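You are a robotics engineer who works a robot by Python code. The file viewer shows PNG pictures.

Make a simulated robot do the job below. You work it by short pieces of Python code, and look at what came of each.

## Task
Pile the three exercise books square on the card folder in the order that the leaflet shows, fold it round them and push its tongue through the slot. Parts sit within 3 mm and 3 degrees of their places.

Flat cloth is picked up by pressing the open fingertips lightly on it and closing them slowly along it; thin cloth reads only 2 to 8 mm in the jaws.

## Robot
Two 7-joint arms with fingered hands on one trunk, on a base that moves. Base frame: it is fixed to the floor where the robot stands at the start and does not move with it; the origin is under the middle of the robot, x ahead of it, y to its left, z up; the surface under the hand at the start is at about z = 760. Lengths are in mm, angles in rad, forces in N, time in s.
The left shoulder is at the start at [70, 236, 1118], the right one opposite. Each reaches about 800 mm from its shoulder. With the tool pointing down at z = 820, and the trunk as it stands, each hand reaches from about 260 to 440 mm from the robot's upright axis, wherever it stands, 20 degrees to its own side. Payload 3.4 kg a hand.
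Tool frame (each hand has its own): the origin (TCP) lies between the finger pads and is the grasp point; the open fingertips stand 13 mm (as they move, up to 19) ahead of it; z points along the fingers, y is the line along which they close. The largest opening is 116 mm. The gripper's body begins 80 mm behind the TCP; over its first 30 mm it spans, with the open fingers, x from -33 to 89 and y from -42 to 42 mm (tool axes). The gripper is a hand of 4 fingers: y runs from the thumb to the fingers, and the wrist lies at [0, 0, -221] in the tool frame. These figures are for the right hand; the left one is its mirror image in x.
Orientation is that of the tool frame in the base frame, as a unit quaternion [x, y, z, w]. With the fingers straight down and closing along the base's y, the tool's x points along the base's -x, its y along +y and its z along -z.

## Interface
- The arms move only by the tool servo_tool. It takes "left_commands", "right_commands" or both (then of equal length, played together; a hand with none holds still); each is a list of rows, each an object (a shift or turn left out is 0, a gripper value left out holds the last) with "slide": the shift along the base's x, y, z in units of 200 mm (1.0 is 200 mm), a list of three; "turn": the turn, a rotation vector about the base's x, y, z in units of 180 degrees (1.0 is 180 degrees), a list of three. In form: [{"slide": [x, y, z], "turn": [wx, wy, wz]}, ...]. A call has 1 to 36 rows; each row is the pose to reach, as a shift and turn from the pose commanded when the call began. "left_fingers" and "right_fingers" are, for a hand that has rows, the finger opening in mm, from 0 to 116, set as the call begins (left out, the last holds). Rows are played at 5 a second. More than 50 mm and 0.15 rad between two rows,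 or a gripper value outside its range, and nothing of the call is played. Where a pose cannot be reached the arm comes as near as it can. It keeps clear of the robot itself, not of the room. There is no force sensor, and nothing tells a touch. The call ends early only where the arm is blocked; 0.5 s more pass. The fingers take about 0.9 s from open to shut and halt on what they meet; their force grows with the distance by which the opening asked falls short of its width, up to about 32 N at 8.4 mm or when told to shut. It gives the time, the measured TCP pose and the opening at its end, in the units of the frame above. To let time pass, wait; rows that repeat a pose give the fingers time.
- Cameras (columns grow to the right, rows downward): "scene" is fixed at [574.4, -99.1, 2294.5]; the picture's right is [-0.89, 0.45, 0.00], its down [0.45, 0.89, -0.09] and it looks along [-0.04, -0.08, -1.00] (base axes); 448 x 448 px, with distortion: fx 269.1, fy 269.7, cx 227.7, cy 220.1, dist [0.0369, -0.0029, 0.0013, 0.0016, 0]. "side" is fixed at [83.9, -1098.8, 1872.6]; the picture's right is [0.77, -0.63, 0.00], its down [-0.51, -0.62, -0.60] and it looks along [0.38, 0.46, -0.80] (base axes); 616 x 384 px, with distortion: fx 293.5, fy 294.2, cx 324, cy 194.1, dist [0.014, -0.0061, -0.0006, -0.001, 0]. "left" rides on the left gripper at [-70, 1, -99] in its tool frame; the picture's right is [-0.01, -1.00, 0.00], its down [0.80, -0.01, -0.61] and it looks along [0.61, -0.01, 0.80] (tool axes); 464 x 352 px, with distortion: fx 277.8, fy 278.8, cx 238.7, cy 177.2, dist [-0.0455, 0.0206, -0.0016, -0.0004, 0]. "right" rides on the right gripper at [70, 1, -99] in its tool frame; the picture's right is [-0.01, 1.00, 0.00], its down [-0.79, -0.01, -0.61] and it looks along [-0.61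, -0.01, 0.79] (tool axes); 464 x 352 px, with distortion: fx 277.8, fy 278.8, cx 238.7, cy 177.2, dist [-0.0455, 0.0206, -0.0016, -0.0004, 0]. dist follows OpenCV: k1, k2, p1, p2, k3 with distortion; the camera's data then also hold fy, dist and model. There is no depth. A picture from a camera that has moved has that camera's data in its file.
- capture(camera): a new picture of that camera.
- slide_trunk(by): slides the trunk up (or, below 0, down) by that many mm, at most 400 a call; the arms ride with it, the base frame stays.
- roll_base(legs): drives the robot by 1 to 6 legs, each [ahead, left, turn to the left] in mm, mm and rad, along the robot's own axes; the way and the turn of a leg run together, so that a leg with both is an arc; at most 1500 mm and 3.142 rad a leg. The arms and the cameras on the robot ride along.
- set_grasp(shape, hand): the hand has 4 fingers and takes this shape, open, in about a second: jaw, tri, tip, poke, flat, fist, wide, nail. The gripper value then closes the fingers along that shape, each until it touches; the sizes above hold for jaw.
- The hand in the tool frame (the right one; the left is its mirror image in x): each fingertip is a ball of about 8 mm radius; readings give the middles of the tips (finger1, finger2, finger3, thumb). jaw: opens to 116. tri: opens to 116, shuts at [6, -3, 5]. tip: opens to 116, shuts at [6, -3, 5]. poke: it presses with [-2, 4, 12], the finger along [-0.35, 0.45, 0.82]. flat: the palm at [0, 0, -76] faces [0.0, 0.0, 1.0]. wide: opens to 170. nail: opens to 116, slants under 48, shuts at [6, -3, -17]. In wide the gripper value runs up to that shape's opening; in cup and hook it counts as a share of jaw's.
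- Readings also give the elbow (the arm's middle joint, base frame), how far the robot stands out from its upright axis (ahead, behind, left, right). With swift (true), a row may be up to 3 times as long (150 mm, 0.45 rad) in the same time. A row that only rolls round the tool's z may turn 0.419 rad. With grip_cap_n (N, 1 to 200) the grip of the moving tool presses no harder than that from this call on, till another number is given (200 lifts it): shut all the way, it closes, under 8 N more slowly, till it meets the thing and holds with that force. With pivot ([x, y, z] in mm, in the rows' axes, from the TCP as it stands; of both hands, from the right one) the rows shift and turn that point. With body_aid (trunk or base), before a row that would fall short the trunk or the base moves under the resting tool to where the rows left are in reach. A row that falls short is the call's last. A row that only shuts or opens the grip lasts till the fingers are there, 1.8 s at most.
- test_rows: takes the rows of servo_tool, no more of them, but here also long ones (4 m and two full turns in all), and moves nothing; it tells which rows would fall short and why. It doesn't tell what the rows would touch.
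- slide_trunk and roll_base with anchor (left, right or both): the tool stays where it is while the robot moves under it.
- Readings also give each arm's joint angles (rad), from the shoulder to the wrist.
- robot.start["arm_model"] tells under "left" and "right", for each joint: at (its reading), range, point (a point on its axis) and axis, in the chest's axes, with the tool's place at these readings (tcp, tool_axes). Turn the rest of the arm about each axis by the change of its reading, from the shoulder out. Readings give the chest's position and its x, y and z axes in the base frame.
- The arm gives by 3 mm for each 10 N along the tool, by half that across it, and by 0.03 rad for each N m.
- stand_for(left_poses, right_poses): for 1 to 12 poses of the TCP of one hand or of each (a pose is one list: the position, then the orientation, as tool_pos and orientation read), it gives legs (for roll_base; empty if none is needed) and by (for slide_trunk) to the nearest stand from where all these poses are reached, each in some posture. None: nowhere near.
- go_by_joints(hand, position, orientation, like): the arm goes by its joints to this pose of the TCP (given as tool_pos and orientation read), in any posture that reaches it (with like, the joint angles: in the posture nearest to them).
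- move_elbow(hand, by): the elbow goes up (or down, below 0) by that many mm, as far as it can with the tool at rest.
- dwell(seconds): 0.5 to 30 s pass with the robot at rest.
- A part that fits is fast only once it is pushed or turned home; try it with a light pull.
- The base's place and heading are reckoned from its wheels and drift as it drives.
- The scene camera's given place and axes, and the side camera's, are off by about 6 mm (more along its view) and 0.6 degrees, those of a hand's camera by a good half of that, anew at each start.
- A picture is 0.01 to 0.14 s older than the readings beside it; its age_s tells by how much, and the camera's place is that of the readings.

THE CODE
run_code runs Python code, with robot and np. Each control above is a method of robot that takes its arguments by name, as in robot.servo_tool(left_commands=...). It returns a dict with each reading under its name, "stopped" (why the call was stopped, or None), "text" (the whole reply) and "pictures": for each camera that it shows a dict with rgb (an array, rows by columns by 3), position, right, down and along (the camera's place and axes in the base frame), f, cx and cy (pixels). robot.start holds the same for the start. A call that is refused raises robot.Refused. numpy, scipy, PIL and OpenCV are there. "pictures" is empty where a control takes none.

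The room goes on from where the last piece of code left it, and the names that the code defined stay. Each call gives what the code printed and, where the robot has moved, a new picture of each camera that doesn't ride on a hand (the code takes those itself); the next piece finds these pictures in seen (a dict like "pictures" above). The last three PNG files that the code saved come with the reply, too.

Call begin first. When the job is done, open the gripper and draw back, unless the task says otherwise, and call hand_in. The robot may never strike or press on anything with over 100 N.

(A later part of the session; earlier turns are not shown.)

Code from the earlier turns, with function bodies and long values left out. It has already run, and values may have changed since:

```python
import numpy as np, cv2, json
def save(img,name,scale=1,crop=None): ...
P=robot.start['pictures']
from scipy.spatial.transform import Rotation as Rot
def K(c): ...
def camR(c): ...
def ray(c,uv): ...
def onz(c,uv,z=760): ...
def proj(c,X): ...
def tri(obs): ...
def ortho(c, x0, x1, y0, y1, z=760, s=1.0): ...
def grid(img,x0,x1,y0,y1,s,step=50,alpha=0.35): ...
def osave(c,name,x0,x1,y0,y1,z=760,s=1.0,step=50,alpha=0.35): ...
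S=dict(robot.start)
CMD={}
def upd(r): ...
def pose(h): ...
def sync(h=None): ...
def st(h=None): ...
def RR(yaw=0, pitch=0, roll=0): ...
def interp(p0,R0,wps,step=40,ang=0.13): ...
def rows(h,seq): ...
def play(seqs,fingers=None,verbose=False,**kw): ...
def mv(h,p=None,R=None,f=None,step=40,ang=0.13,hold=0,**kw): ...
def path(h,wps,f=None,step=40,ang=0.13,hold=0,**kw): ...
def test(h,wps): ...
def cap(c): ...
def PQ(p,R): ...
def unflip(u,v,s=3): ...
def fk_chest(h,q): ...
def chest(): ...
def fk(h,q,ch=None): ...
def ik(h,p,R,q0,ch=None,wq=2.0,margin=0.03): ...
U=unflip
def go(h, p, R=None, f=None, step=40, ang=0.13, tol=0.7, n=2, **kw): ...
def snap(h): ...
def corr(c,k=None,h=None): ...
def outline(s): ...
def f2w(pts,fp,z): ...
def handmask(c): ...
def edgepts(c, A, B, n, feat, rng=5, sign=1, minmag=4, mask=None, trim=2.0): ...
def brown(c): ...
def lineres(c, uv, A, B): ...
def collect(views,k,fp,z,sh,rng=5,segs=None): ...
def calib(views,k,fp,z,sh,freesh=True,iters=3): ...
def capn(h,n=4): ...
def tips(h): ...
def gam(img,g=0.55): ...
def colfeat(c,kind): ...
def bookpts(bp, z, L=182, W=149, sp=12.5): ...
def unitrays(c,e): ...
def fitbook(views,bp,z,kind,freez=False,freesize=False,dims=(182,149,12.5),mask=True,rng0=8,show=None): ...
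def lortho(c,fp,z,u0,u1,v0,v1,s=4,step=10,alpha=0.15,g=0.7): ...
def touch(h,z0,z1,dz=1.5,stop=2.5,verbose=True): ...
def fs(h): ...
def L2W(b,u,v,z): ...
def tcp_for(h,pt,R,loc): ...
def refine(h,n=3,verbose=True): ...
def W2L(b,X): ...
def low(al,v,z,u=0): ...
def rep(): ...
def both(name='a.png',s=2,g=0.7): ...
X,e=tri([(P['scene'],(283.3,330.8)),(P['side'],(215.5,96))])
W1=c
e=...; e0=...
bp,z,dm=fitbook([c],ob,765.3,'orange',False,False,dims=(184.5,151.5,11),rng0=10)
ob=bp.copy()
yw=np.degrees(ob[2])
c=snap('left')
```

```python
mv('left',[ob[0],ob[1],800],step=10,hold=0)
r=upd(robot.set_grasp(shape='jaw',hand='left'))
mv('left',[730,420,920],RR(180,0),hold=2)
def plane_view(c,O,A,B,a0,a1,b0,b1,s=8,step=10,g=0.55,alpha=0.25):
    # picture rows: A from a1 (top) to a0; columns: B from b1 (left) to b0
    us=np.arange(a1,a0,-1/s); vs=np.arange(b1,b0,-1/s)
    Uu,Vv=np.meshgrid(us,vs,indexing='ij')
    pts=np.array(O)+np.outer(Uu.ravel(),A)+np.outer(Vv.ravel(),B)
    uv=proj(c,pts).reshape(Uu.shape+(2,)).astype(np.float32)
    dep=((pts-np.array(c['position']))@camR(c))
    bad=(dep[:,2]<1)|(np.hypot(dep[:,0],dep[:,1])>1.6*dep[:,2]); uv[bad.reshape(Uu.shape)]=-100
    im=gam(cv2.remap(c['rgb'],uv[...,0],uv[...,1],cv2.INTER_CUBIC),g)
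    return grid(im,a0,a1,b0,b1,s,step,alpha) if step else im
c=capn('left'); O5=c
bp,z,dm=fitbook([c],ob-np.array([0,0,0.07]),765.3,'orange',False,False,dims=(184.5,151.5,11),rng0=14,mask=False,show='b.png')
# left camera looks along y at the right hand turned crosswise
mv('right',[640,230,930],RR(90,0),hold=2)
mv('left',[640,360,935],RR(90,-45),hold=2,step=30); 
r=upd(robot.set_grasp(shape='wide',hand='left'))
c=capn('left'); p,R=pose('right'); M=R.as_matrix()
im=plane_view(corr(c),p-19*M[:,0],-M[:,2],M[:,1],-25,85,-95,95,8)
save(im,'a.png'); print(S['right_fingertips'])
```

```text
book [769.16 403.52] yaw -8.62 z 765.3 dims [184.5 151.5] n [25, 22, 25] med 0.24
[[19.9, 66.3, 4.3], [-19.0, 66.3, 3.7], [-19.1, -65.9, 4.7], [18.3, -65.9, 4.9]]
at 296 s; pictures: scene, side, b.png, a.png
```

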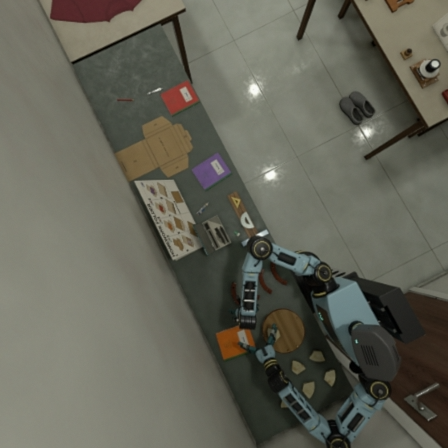

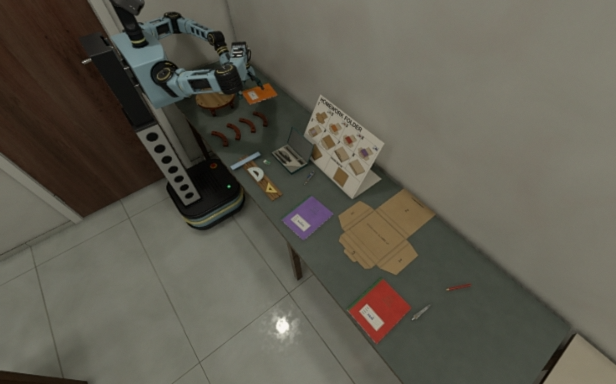

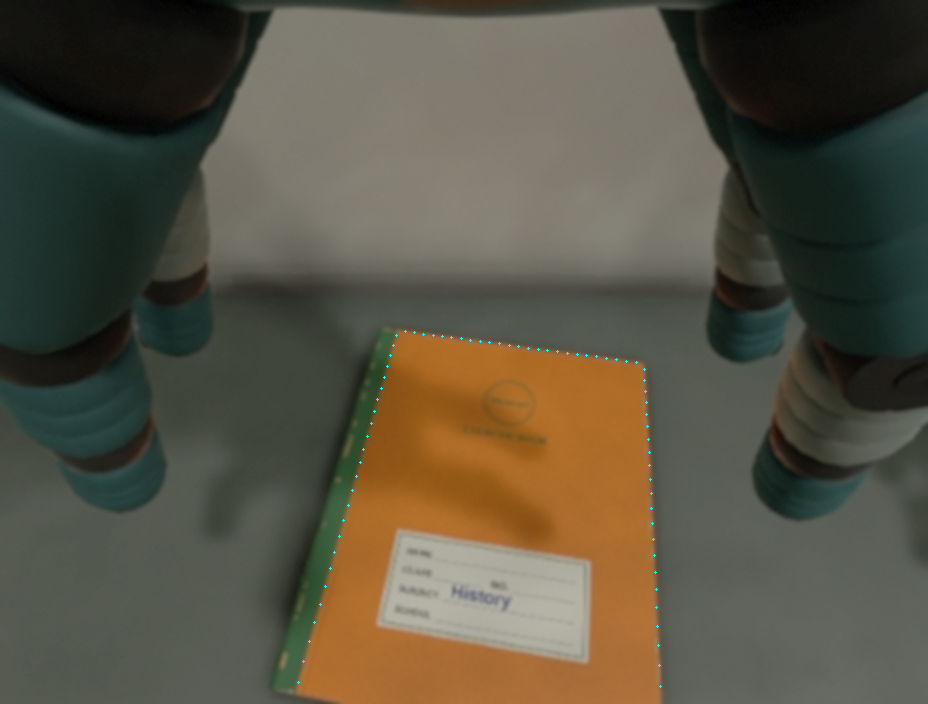

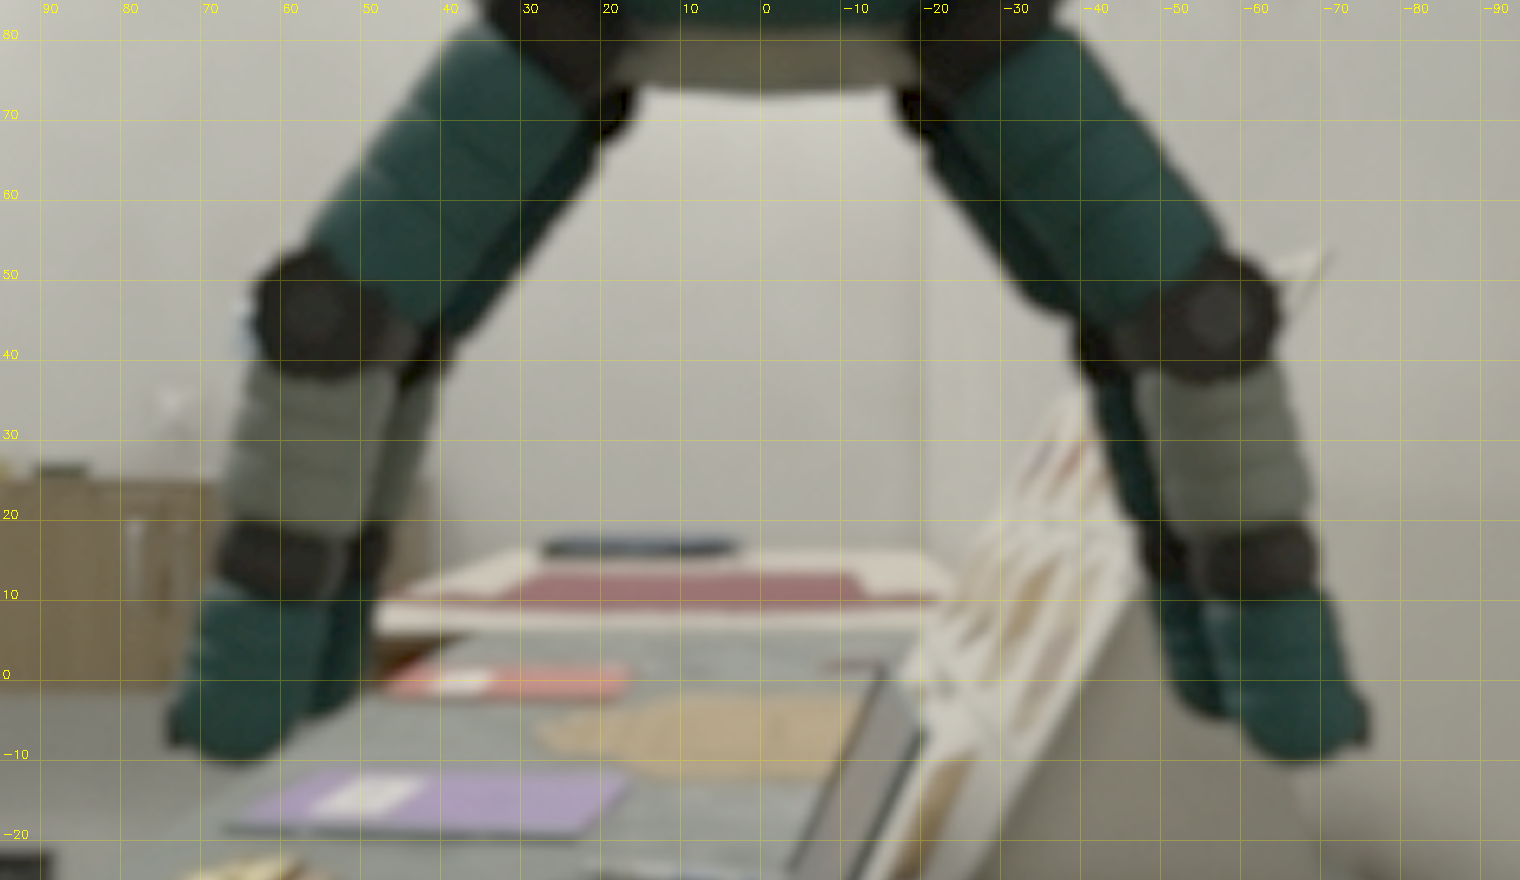

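```python
ob=bp.copy(); yw=np.degrees(ob[2])
mv('right',[700,200,920],RR(30,0),hold=0)
mv('left',[700,500,930],RR(130,0),hold=0)
r=upd(robot.set_grasp(shape='jaw',hand='left'))
def sq(b,d,z,dl=None,tilt=0,u=0):
    y=np.degrees(b[2]); dl=d if dl is None else dl
    return {'right':(L2W(b,u,-d,z),RR(y,0,tilt)),'left':(L2W(b,u,dl,z),RR(y+180,0,tilt))}
def mv2(*Ts,step=20,ang=0.1,hold=1,f=None,**kw):
    cur={h:CMD[h] for h in Ts[0]}; seqs={h:[] for h in cur}
    for T in Ts:
        n=1
        for h in T:
            n=int(max(n,np.ceil(np.linalg.norm(T[h][0]-cur[h][0])/step),np.ceil((T[h][1]*cur[h][1].inv()).magnitude()/ang)))
        for h in T:
            p0,R0=cur[h]; p1,R1=T[h]; rv=(R1*R0.inv()).as_rotvec()
            seqs[h]+=[(p0+(np.array(p1)-p0)*i/n,Rot.from_rotvec(rv*i/n)*R0) for i in range(1,n+1)]
            cur[h]=(np.array(p1,float),R1)
    for h in seqs: seqs[h]+=[seqs[h][-1]]*hold
    return play(seqs,f,**kw)
def rep2(b):
    s=''
    for h in('right','left'):
        t=W2L(b,tips(h)); ft=np.array(S[h+'_fingertips'])
        s+=f"{h[0]} lead v {t[:2,1]} z {t[:2,2]} ft {ft[:,1]} err {pose(h)[0]-CMD[h][0]} | "
    print(s)
mv2(sq(ob,165,900),step=30)
mv2(sq(ob,162,790),step=20,hold=2); refine('right'); refine('left')
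mv2(sq(ob,158,773),step=5); rep2(ob)
for d in (153,151,149,147):
    mv2(sq(ob,d,773),step=2); print(d,end=' '); rep2(ob)
a,b=both()
```

```text
offset [ 0.61  1.05 -0.27] sd [0.   0.   0.24] rot [-0.34  0.03  0.01]
offset [-0.36  0.77  0.8 ] sd [0.05 0.21 0.14] rot [-0.11  0.01  0.01]
r lead v [-91.51 -91.5 ] z [768.94 769.53] ft [ 66.3  66.3 -65.9 -65.9] err [ 1.31 -0.01  0.1 ] | l lead v [94.31 94.42] z [767.53 766.83] ft [ 66.2  66.1 -66.1 -66.1] err [-0.03  2.56 -1.1 ] | 
153 r lead v [-86.32 -86.32] z [768.84 769.43] ft [ 66.3  66.3 -65.9 -65.9] err [0.16 0.35 0.  ] | l lead v [87.14 87.25] z [767.73 767.03] ft [ 66.2  66.1 -66.1 -66.1] err [-0.98  0.5  -0.9 ] | 
151 r lead v [-85.07 -85.14] z [769.61 770.28] ft [ 66.3  66.3 -65.9 -65.9] err [-0.64 -0.33  0.8 ] | l lead v [83.88 83.98] z [769.03 768.33] ft [ 66.2  66.1 -66.1 -66.1] err [-0.68 -0.82  0.4 ] | 
149 r lead v [-83.79 -83.87] z [769.81 770.48] ft [ 66.3  66.3 -65.9 -65.9] err [ 1.66 -1.4   1.  ] | l lead v [82.7 82.8] z [769.33 768.63] ft [ 66.2  66.1 -66.1 -66.1] err [ 0.32 -0.14  0.7 ] | 
147 r lead v [-82.79 -81.06] z [768.71 769.28] ft [ 64.9  66.7 -65.9 -65.9] err [ 0.26 -0.78  0.8 ] | l lead v [81.9 82. ] z [768.06 767.37] ft [ 66.2  66.1 -66.1 -66.1] err [-0.68  1.24 -0.7 ] |
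at 313 s; pictures: scene, side, a.png
```

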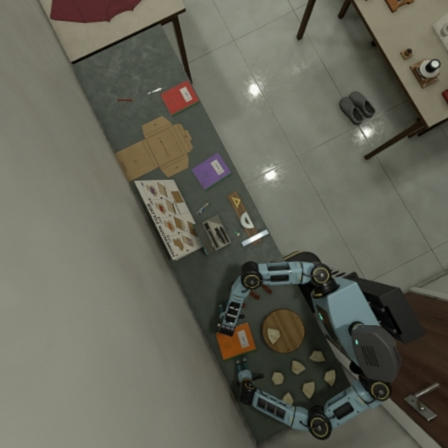

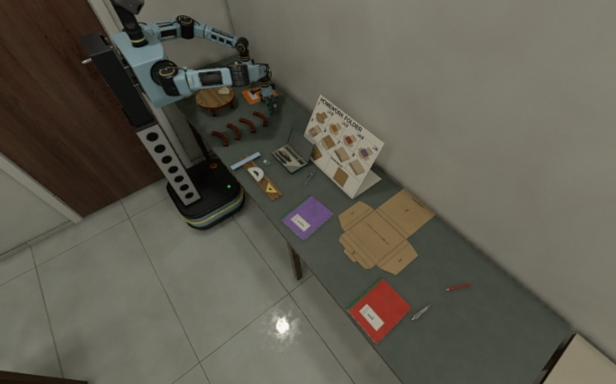

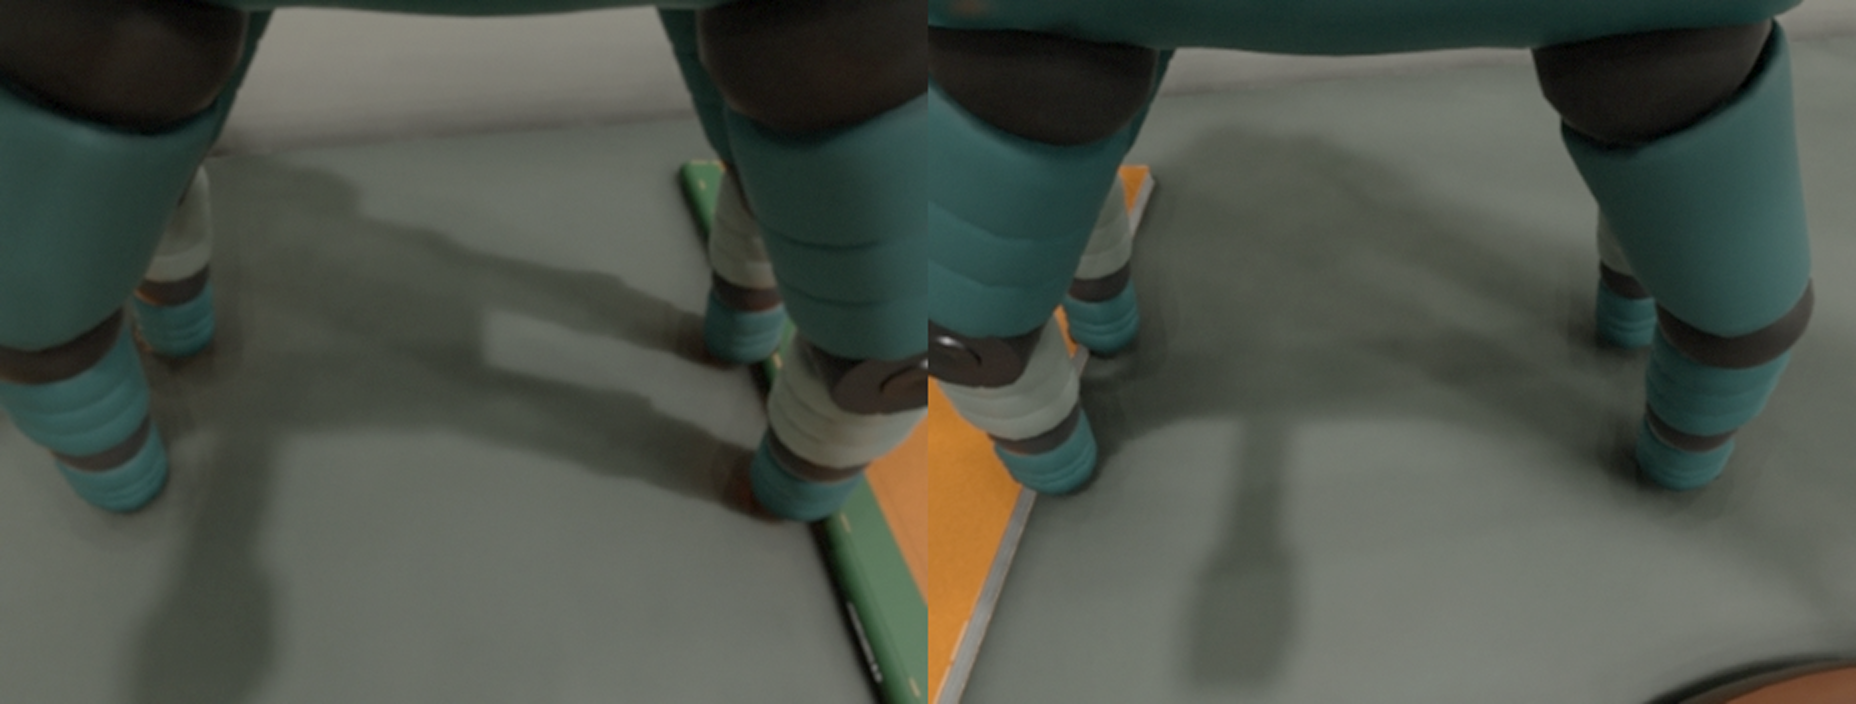

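```python
def sq2(b,d,zr,zl,tilt=0):
    T=sq(b,d,zr,tilt=tilt); T['left']=sq(b,d,zl,tilt=tilt)['left']; return T
for d in (147,145,143):
    mv2(sq2(ob,d,771.5,772.3),step=2); print(d,end=' '); rep2(ob)
a,b=both('a.png')
mv2(sq2(ob,143,783.5,784.3),step=3); rep2(ob)
a,b=both('b.png')
```

```text
147 r lead v [-83.17 -83.96] z [768.24 768.3 ] ft [ 64.9  64.1 -65.9 -65.9] err [ 0.56 -1.18  1.7 ] | l lead v [82.88 82.96] z [768.6  768.83] ft [ 64.6  64.6 -66.1 -66.1] err [0.72 0.44 0.9 ] | 
145 r lead v [-81.46 -80.83] z [768.73 768.31] ft [ 64.9  65.6 -65.9 -65.9] err [ 1.36 -1.66  1.9 ] | l lead v [82.28 82.45] z [768.8  769.03] ft [ 64.6  64.6 -66.1 -66.1] err [0.62 1.91 1.1 ] | 
143 r lead v [-81.74 -81.71] z [769.02 769.3 ] ft [ 63.7  63.8 -65.9 -65.9] err [-0.03 -2.54  2.  ] | l lead v [82.02 82.19] z [768.4  768.29] ft [ 64.1  64.1 -66.1 -66.1] err [-0.18  3.29  1.1 ] | 
r lead v [-82.   -81.06] z [778.59 779.65] ft [ 64.5  65.5 -65.9 -65.9] err [ 0.57 -3.64  0.9 ] | l lead v [83.01 83.08] z [777.65 777.2 ] ft [ 64.7  64.8 -66.1 -66.1] err [ 1.42  4.59 -1.1 ] |
at 318 s; pictures: scene, side, a.png, b.png
```

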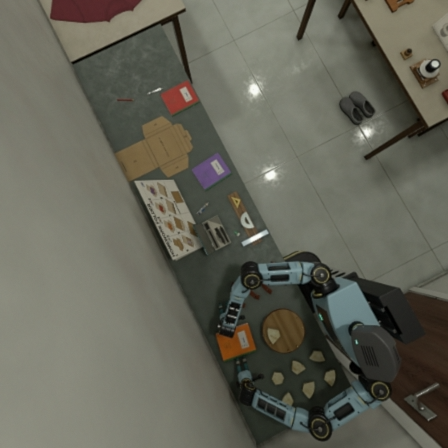

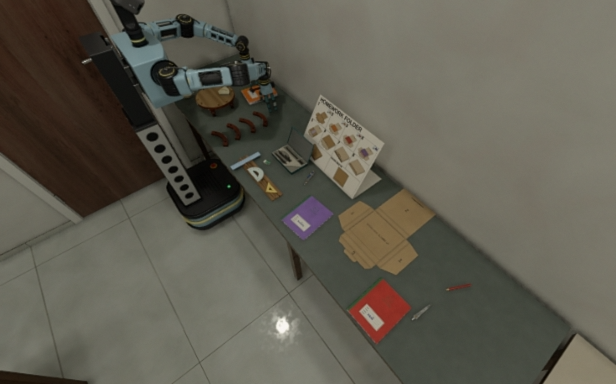

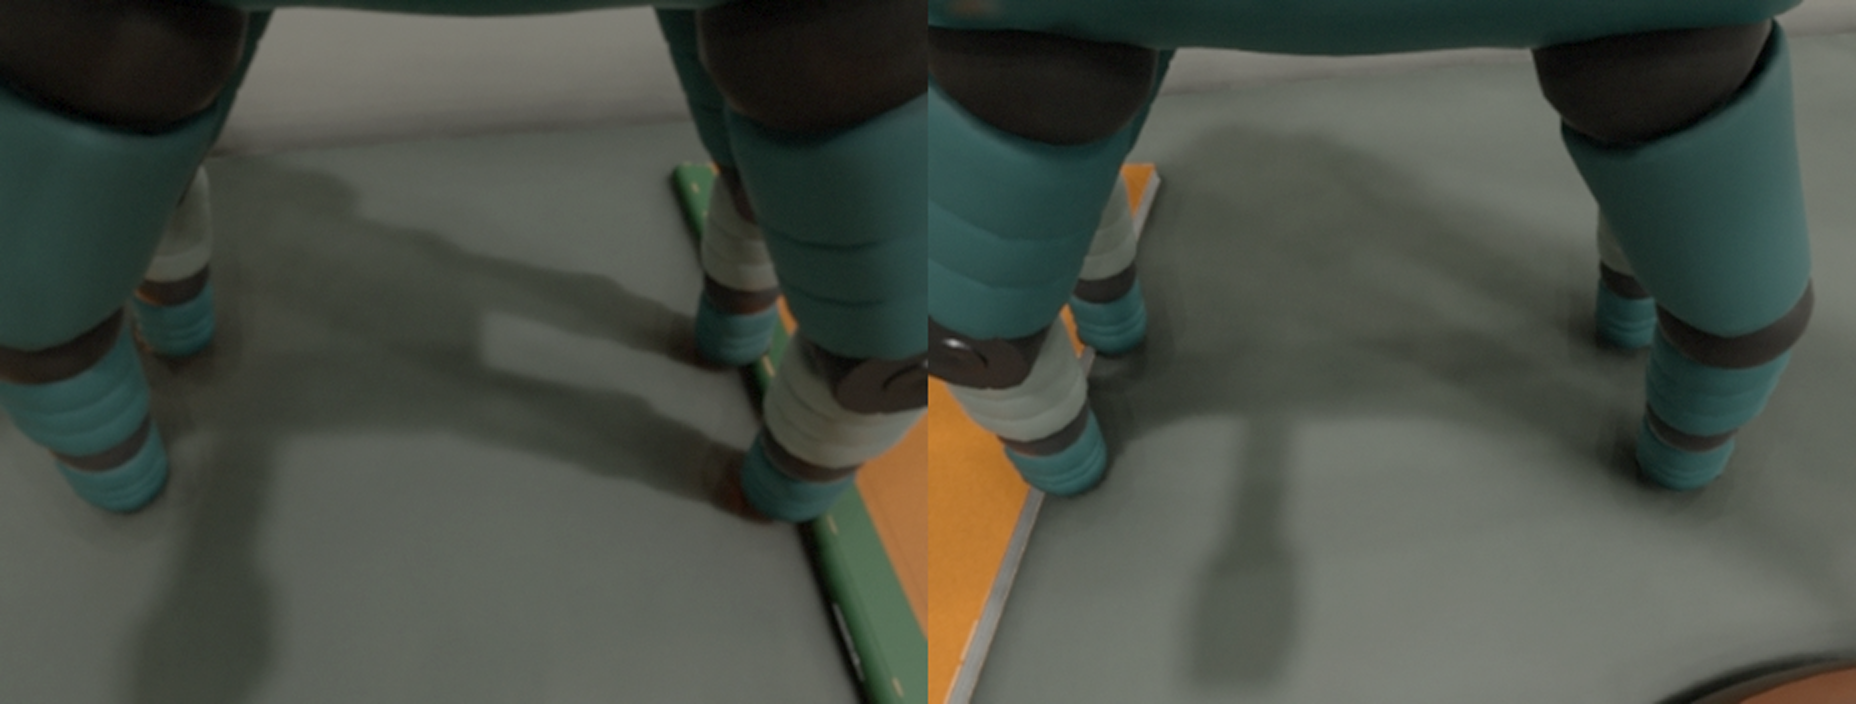

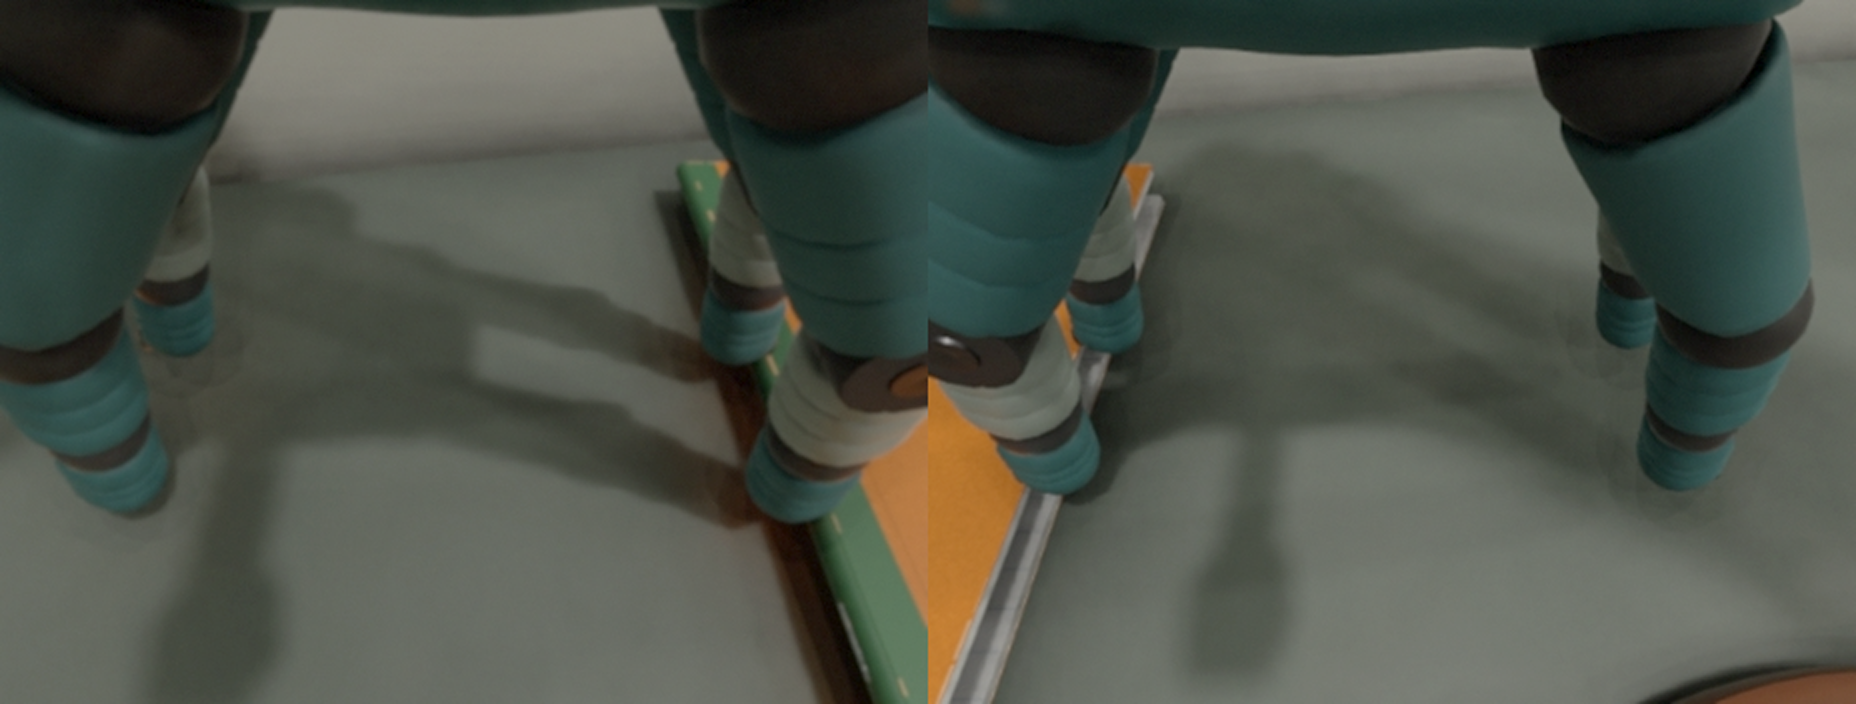

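```python
b=capn('right',6); a=capn('left',6)
save(gam(b['rgb'][::-1,::-1][60:352,0:150],0.6),'a.png',5)
save(gam(a['rgb'][::-1,::-1][60:352,314:464],0.6),'b.png',5)
```

```text
at 318 s; pictures: a.png, b.png
```

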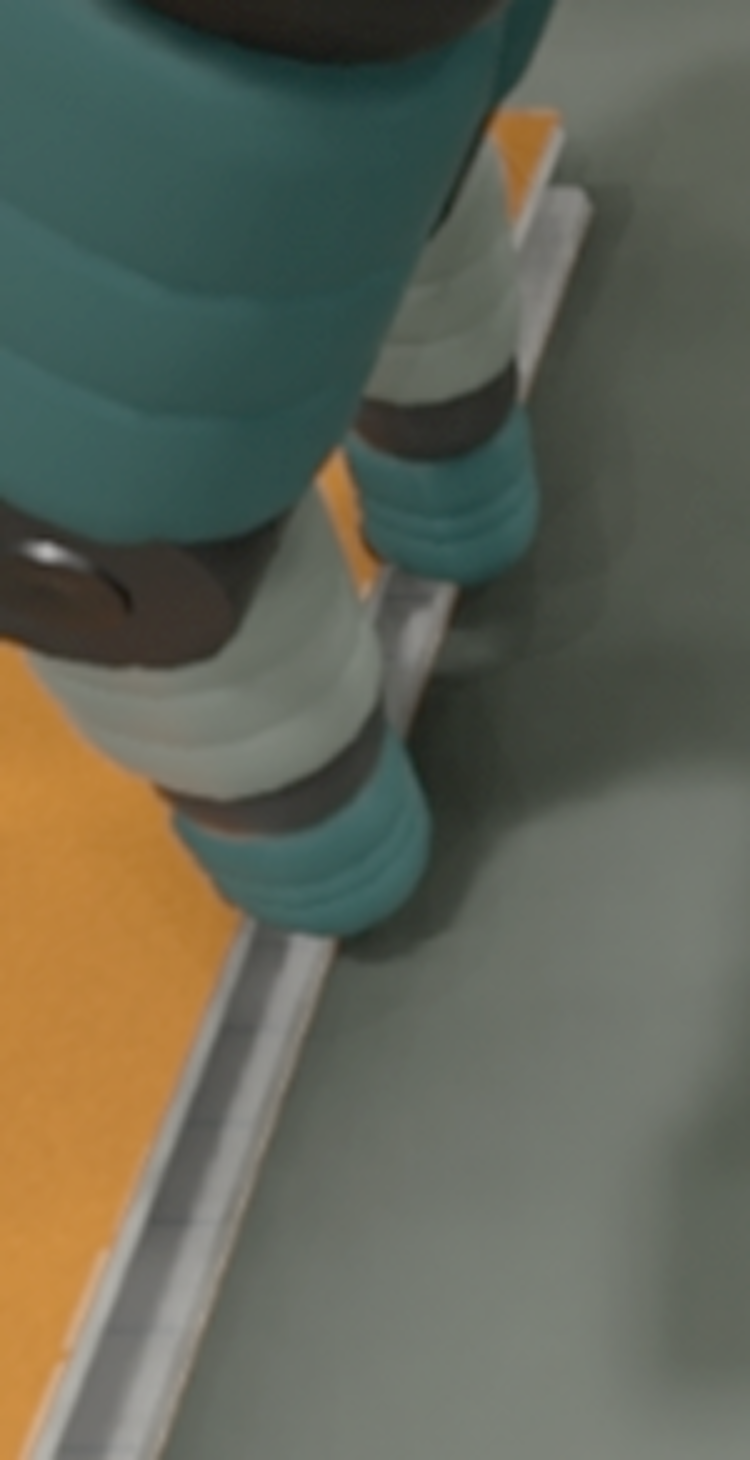

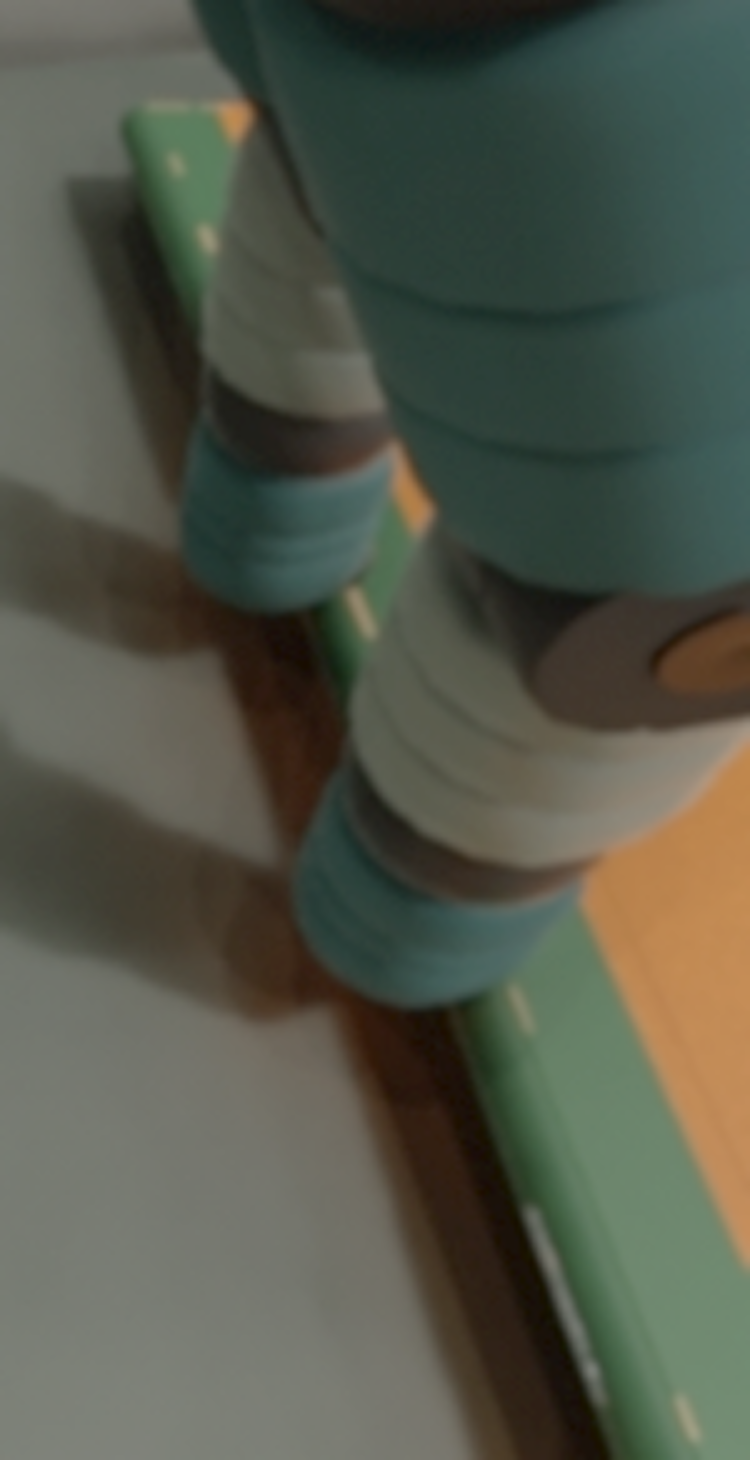

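```python
mv2(sq2(ob,143,773,773.8),step=3); rep2(ob)
mv2(sq2(ob,156,774,774.8),step=3); rep2(ob)
TIP=np.array([0,66,4.7])
def sqt(b,d,zr,zl,tilt,u=0):
    # d: distance of the leading tips' middles from the book's middle; z: their height; tilt>0: fingers point towards the book
    y=np.degrees(b[2]); Rr=RR(y,0,tilt); Rl=RR(y+180,0,tilt)
    return {'right':(L2W(b,u,-d,zr)-Rr.apply(TIP),Rr),'left':(L2W(b,u,d,zl)-Rl.apply(TIP),Rl)}
print(sqt(ob,90,768,768,0)['right'][0],sq(ob,156,772.7)['right'][0])
a,b=both('a.png')
```

```text
r lead v [-82.58 -81.92] z [769.03 769.34] ft [ 65.8  66.6 -65.9 -65.9] err [-0.33 -5.44  1.3 ] | l lead v [81.74 81.97] z [768.38 769.56] ft [ 66.1  66.1 -66.1 -66.1] err [-0.78  5.09 -0.1 ] | 
r lead v [-89.37 -90.16] z [768.54 769.03] ft [ 67.4  66.6 -65.9 -65.9] err [ 1.31 -0.98 -0.4 ] | l lead v [90.6  90.68] z [770.23 771.43] ft [ 66.1  66.1 -66.1 -66.1] err [-0.53  0.84  0.1 ] | 
[745.79 249.28 772.7 ] [745.79 249.28 772.7 ]
at 321 s; pictures: scene, side, a.png
```

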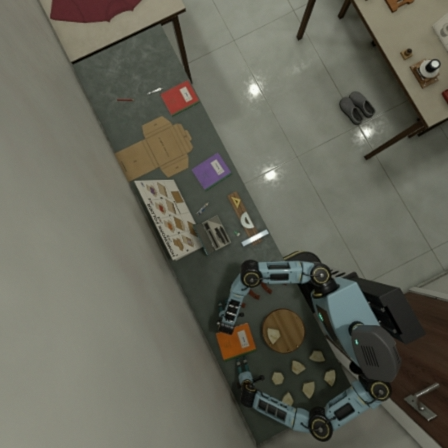

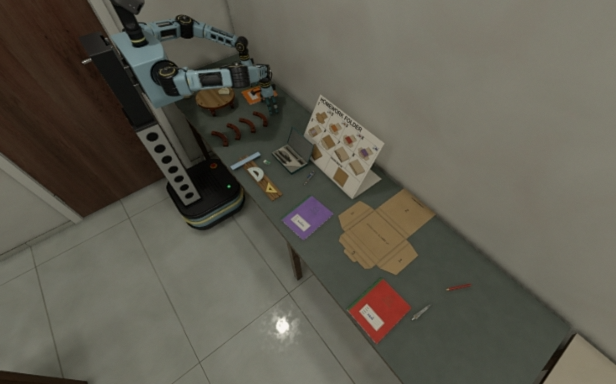

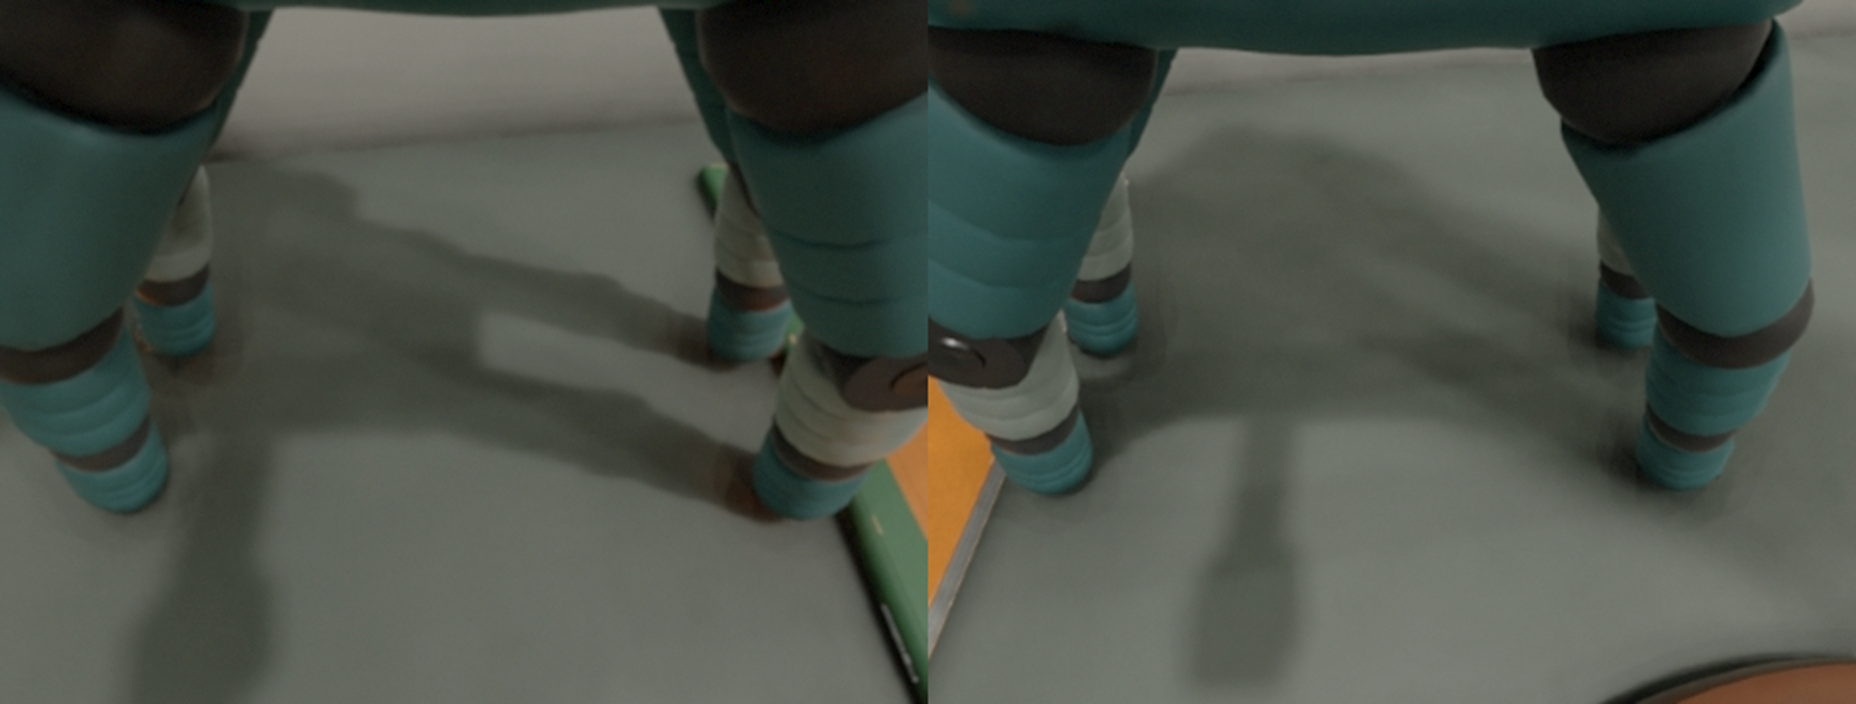

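```python
mv2(sqt(ob,105,800,800,0),step=10)
upd(robot.set_grasp(shape='wide',hand='left')); upd(robot.set_grasp(shape='wide',hand='right'))
mv2(sqt(ob,105,800,800,0),hold=5,f={'left':134,'right':134})
print(S['right_fingertips'],S['left_fingertips'])
TIP=np.array([0,np.mean([abs(t[1]) for h in('left','right') for t in S[h+'_fingertips']]),np.mean([t[2] for h in('left','right') for t in S[h+'_fingertips']])]); print(TIP)
mv2(sqt(ob,90,775,775,-1),step=8); rep2(ob)
for d,z in ((87,768.5),(84,767),(82,766.5),(80,766.5)):
    mv2(sqt(ob,d,z+0.5,z,-1),step=2); print(d,end=' '); rep2(ob)
mv2(sqt(ob,80,778.5,778,-1),step=3); rep2(ob)
a,b=both('a.png')
```

```text
[[18.5, 74.6, 0.3], [-18.3, 74.9, -1.4], [-18.7, -74.3, -1.4], [18.4, -75.3, -0.6]] [[-19.4, 75.1, -0.8], [18.8, 74.8, -1.4], [18.6, -75.1, -2.0], [-18.5, -75.4, -1.0]]
[ 0.   74.94 -1.04]
r lead v [-91.61 -91.28] z [774.59 776.32] ft [ 74.6  74.9 -74.3 -75.3] err [-0.85 -1.14  0.53] | l lead v [89.54 89.99] z [773.62 774.34] ft [ 75.1  74.8 -75.1 -75.4] err [-1.47 -0.01 -1.17] | 
87 r lead v [-87.64 -87.32] z [768.59 770.32] ft [ 74.6  74.9 -74.3 -75.3] err [ 0.1  -0.31  0.53] | l lead v [87.08 87.53] z [767.62 768.34] ft [ 75.1  74.8 -75.1 -75.4] err [ 1.08  0.16 -0.67] | 
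84 r lead v [-85.14 -84.81] z [768.09 769.82] ft [ 74.6  74.9 -74.3 -75.3] err [-0.15 -0.77  1.53] | l lead v [85.27 85.73] z [767.17 767.89] ft [ 75.1  74.8 -75.1 -75.4] err [0.03 1.53 0.23] | 
82 r lead v [-84.77 -84.06] z [766.65 766.87] ft [ 73.9  74.6 -74.3 -75.3] err [ 0.05 -1.75 -0.07] | l lead v [83.27 83.92] z [766.08 766.23] ft [ 74.4  73.9 -75.1 -75.4] err [-0.67  0.9   0.53] | 
80 r lead v [-84.93 -84.43] z [766.63 767.38] ft [ 73.5  73.9 -74.3 -75.3] err [-0.25 -3.43  1.13] | l lead v [82.41 82.59] z [767.39 767.84] ft [ 73.1  73.  -75.1 -75.4] err [-0.47  0.68  1.53] | 
r lead v [-84.63 -84.13] z [777.56 776.87] ft [ 73.4  73.9 -74.3 -75.3] err [ 0.15 -3.13  0.03] | l lead v [82.46 83.32] z [774.65 774.58] ft [ 74.5  73.8 -75.1 -75.4] err [-1.17  2.28 -2.27] |
at 334 s; pictures: scene, side, a.png
```

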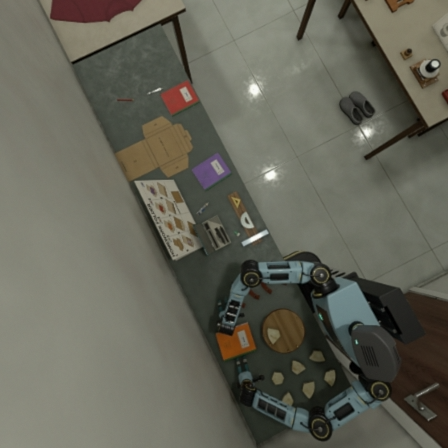

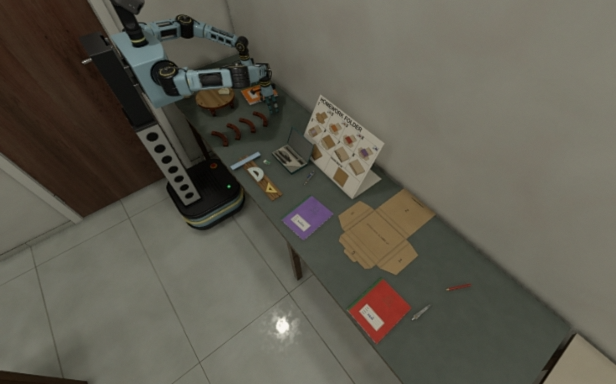

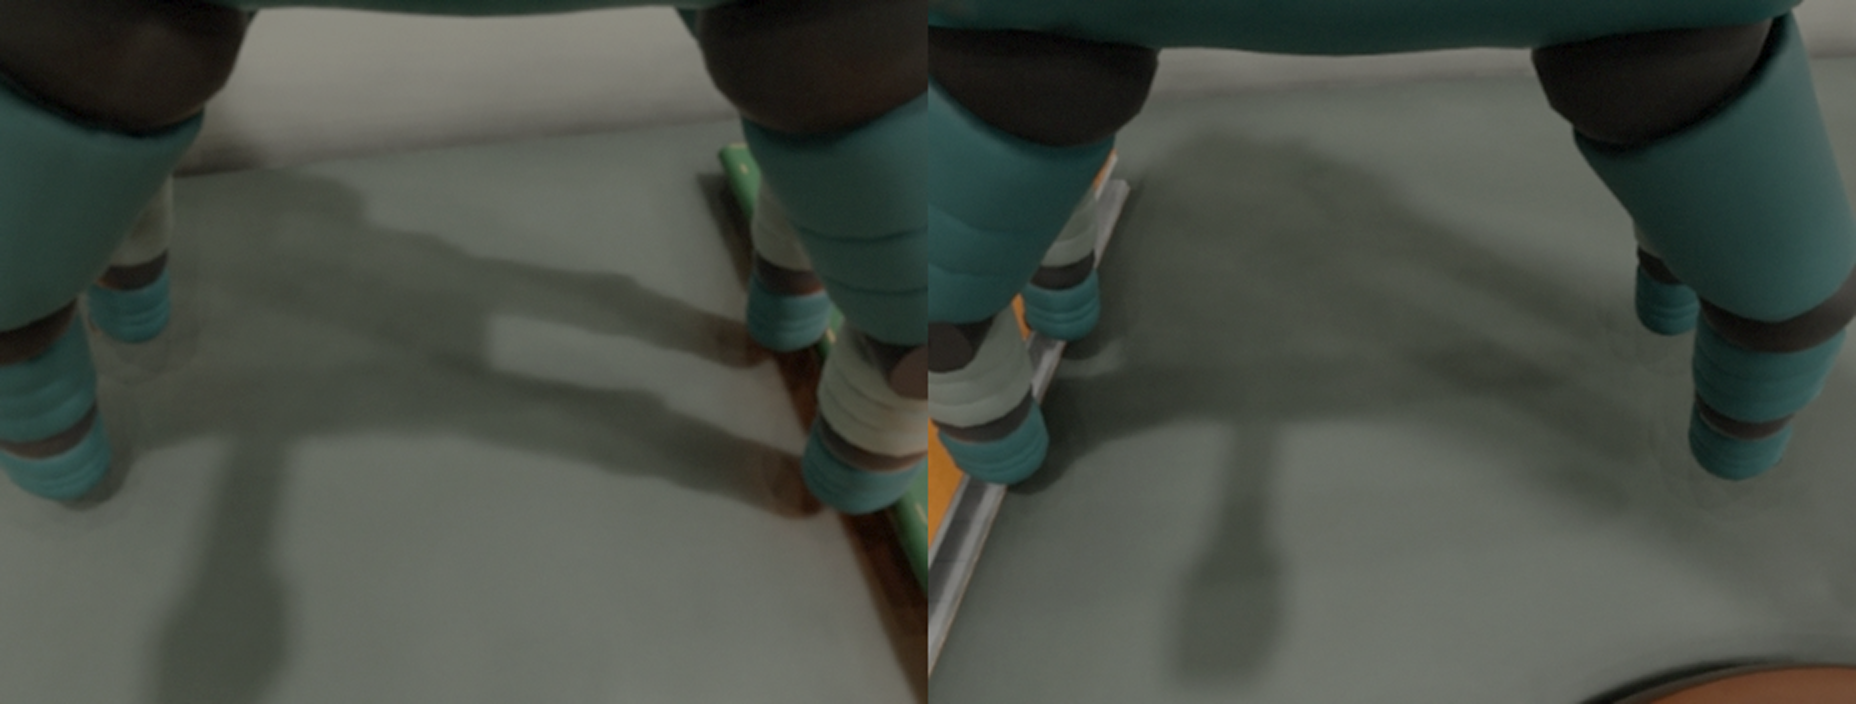

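```python
mv2(sqt(ob,80.5,770,770.5,-1),step=3); rep2(ob)
b3=np.array([800,400,np.radians(0.9)])
mv2(sqt(b3,80.5,770,770.5,-1),step=6,ang=0.04); rep2(b3)
mv2(sqt(b3,81,768.5,768.5,-1),step=3); rep2(b3)
mv2(sqt(b3,92,769,769,-1),step=3); rep2(b3)
mv2(sqt(b3,100,830,830,-1),step=20)
mv('right',[700,150,950],RR(0,0))
mv('left',[740,420,930],RR(180,0),f=170,hold=3)
c=snap('left')
bp,z,dm=fitbook([c],b3,765.3,'orange',False,False,dims=(184.5,151.5,11),rng0=10,show='a.png')
```

```text
r lead v [-83.04 -83.48] z [768.41 770.56] ft [ 77.   76.5 -74.3 -75.3] err [-0.67 -4.53 -0.87] | l lead v [79.42 84.4 ] z [770.3  769.19] ft [ 76.8  72.  -75.1 -75.4] err [-0.85  0.99  0.53] | 
r lead v [-81.92 -82.72] z [770.14 769.35] ft [ 75.6  74.8 -74.3 -75.3] err [-0.14 -2.07  0.03] | l lead v [79.88 79.37] z [770.26 769.93] ft [ 75.2  75.8 -75.1 -75.4] err [-0.66 -0.33 -0.17] | 
r lead v [-82.06 -82.97] z [769.78 770.22] ft [ 75.6  74.6 -74.3 -75.3] err [ 0.35 -1.68  0.83] | l lead v [80.23 80.49] z [769.17 768.82] ft [ 75.9  75.8 -75.1 -75.4] err [0.05 0.28 0.23] | 
r lead v [-91.85 -92.41] z [768.94 767.94] ft [ 75.6  75.2 -74.3 -75.3] err [-0.02 -0.58  0.13] | l lead v [91.65 93.2 ] z [767.2  768.01] ft [ 75.3  73.9 -75.1 -75.4] err [-0.08  0.08 -0.57] | 
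book [793.96 398.28] yaw 0.22 z 765.3 dims [184.5 151.5] n [25, 25, 25, 25] med 0.22
at 345 s; pictures: scene, side, a.png
```

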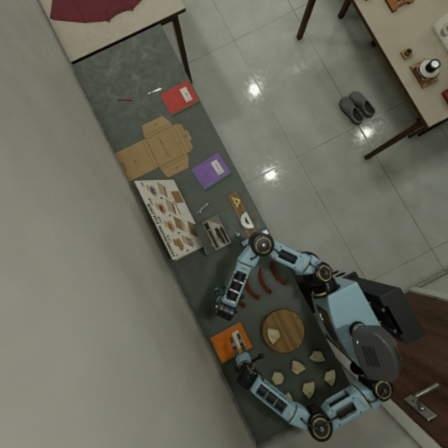

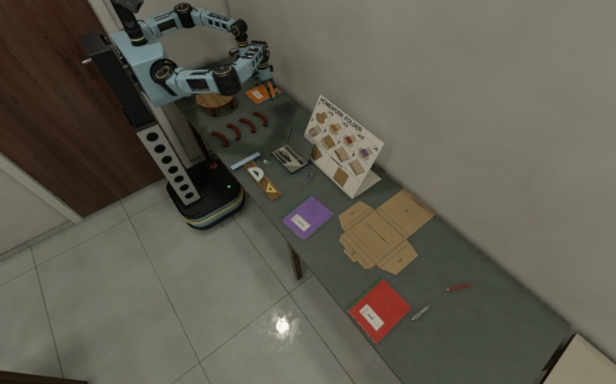

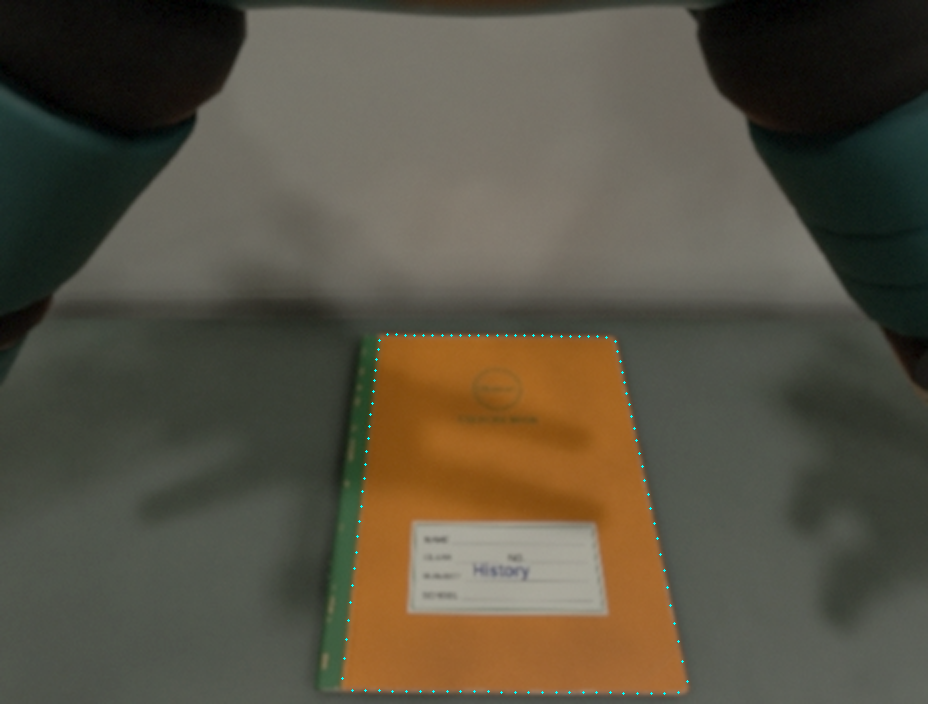

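```python
ob=bp.copy()
mv('right',[600,200,1000],RR(20,0))
upd(robot.set_grasp(shape='jaw',hand='left'))
mv('left',[760,600,900],RR(90,0),f=60,hold=1)
r=upd(robot.roll_base(legs=[[0,-130,0.005]])); sync(); st()
go('left',L2W(ob,0,125,840),RR(90.5,0),n=1)
c=snap('left')
bp,z,dm=fitbook([c],ob,765.3,'orange',False,False,dims=(184.5,151.5,11),rng0=10,show='a.png',mask=False)
```

```text
left [760.5 467.4 900. ] x [ 0.01 -1.    0.  ] y [-1.   -0.01  0.  ] z [-0. -0. -1.] w 59.0 q [ 1.61  0.63 -1.7   1.45 -1.53  1.47  0.82] el [ 531.1  671.1 1151.9]
right [599.9  68.9 999.5] x [-0.94 -0.34  0.  ] y [-0.34  0.94  0.  ] z [-0. -0. -1.] w 133.0 q [ 2.06  1.13 -1.84  2.2   1.83 -1.59 -0.88] el [ 420.  -176.4 1207.7]
t 353.3 base [223.0, 297.5, 0.001] chest [226.9, 294.3, 1146.7] out [605.0, 263.0, 442.0, 541.0]
book [793.35 397.65] yaw 0.36 z 765.3 dims [184.5 151.5] n [17, 25, 17, 25] med 0.26
at 355 s; pictures: scene, side, a.png
```

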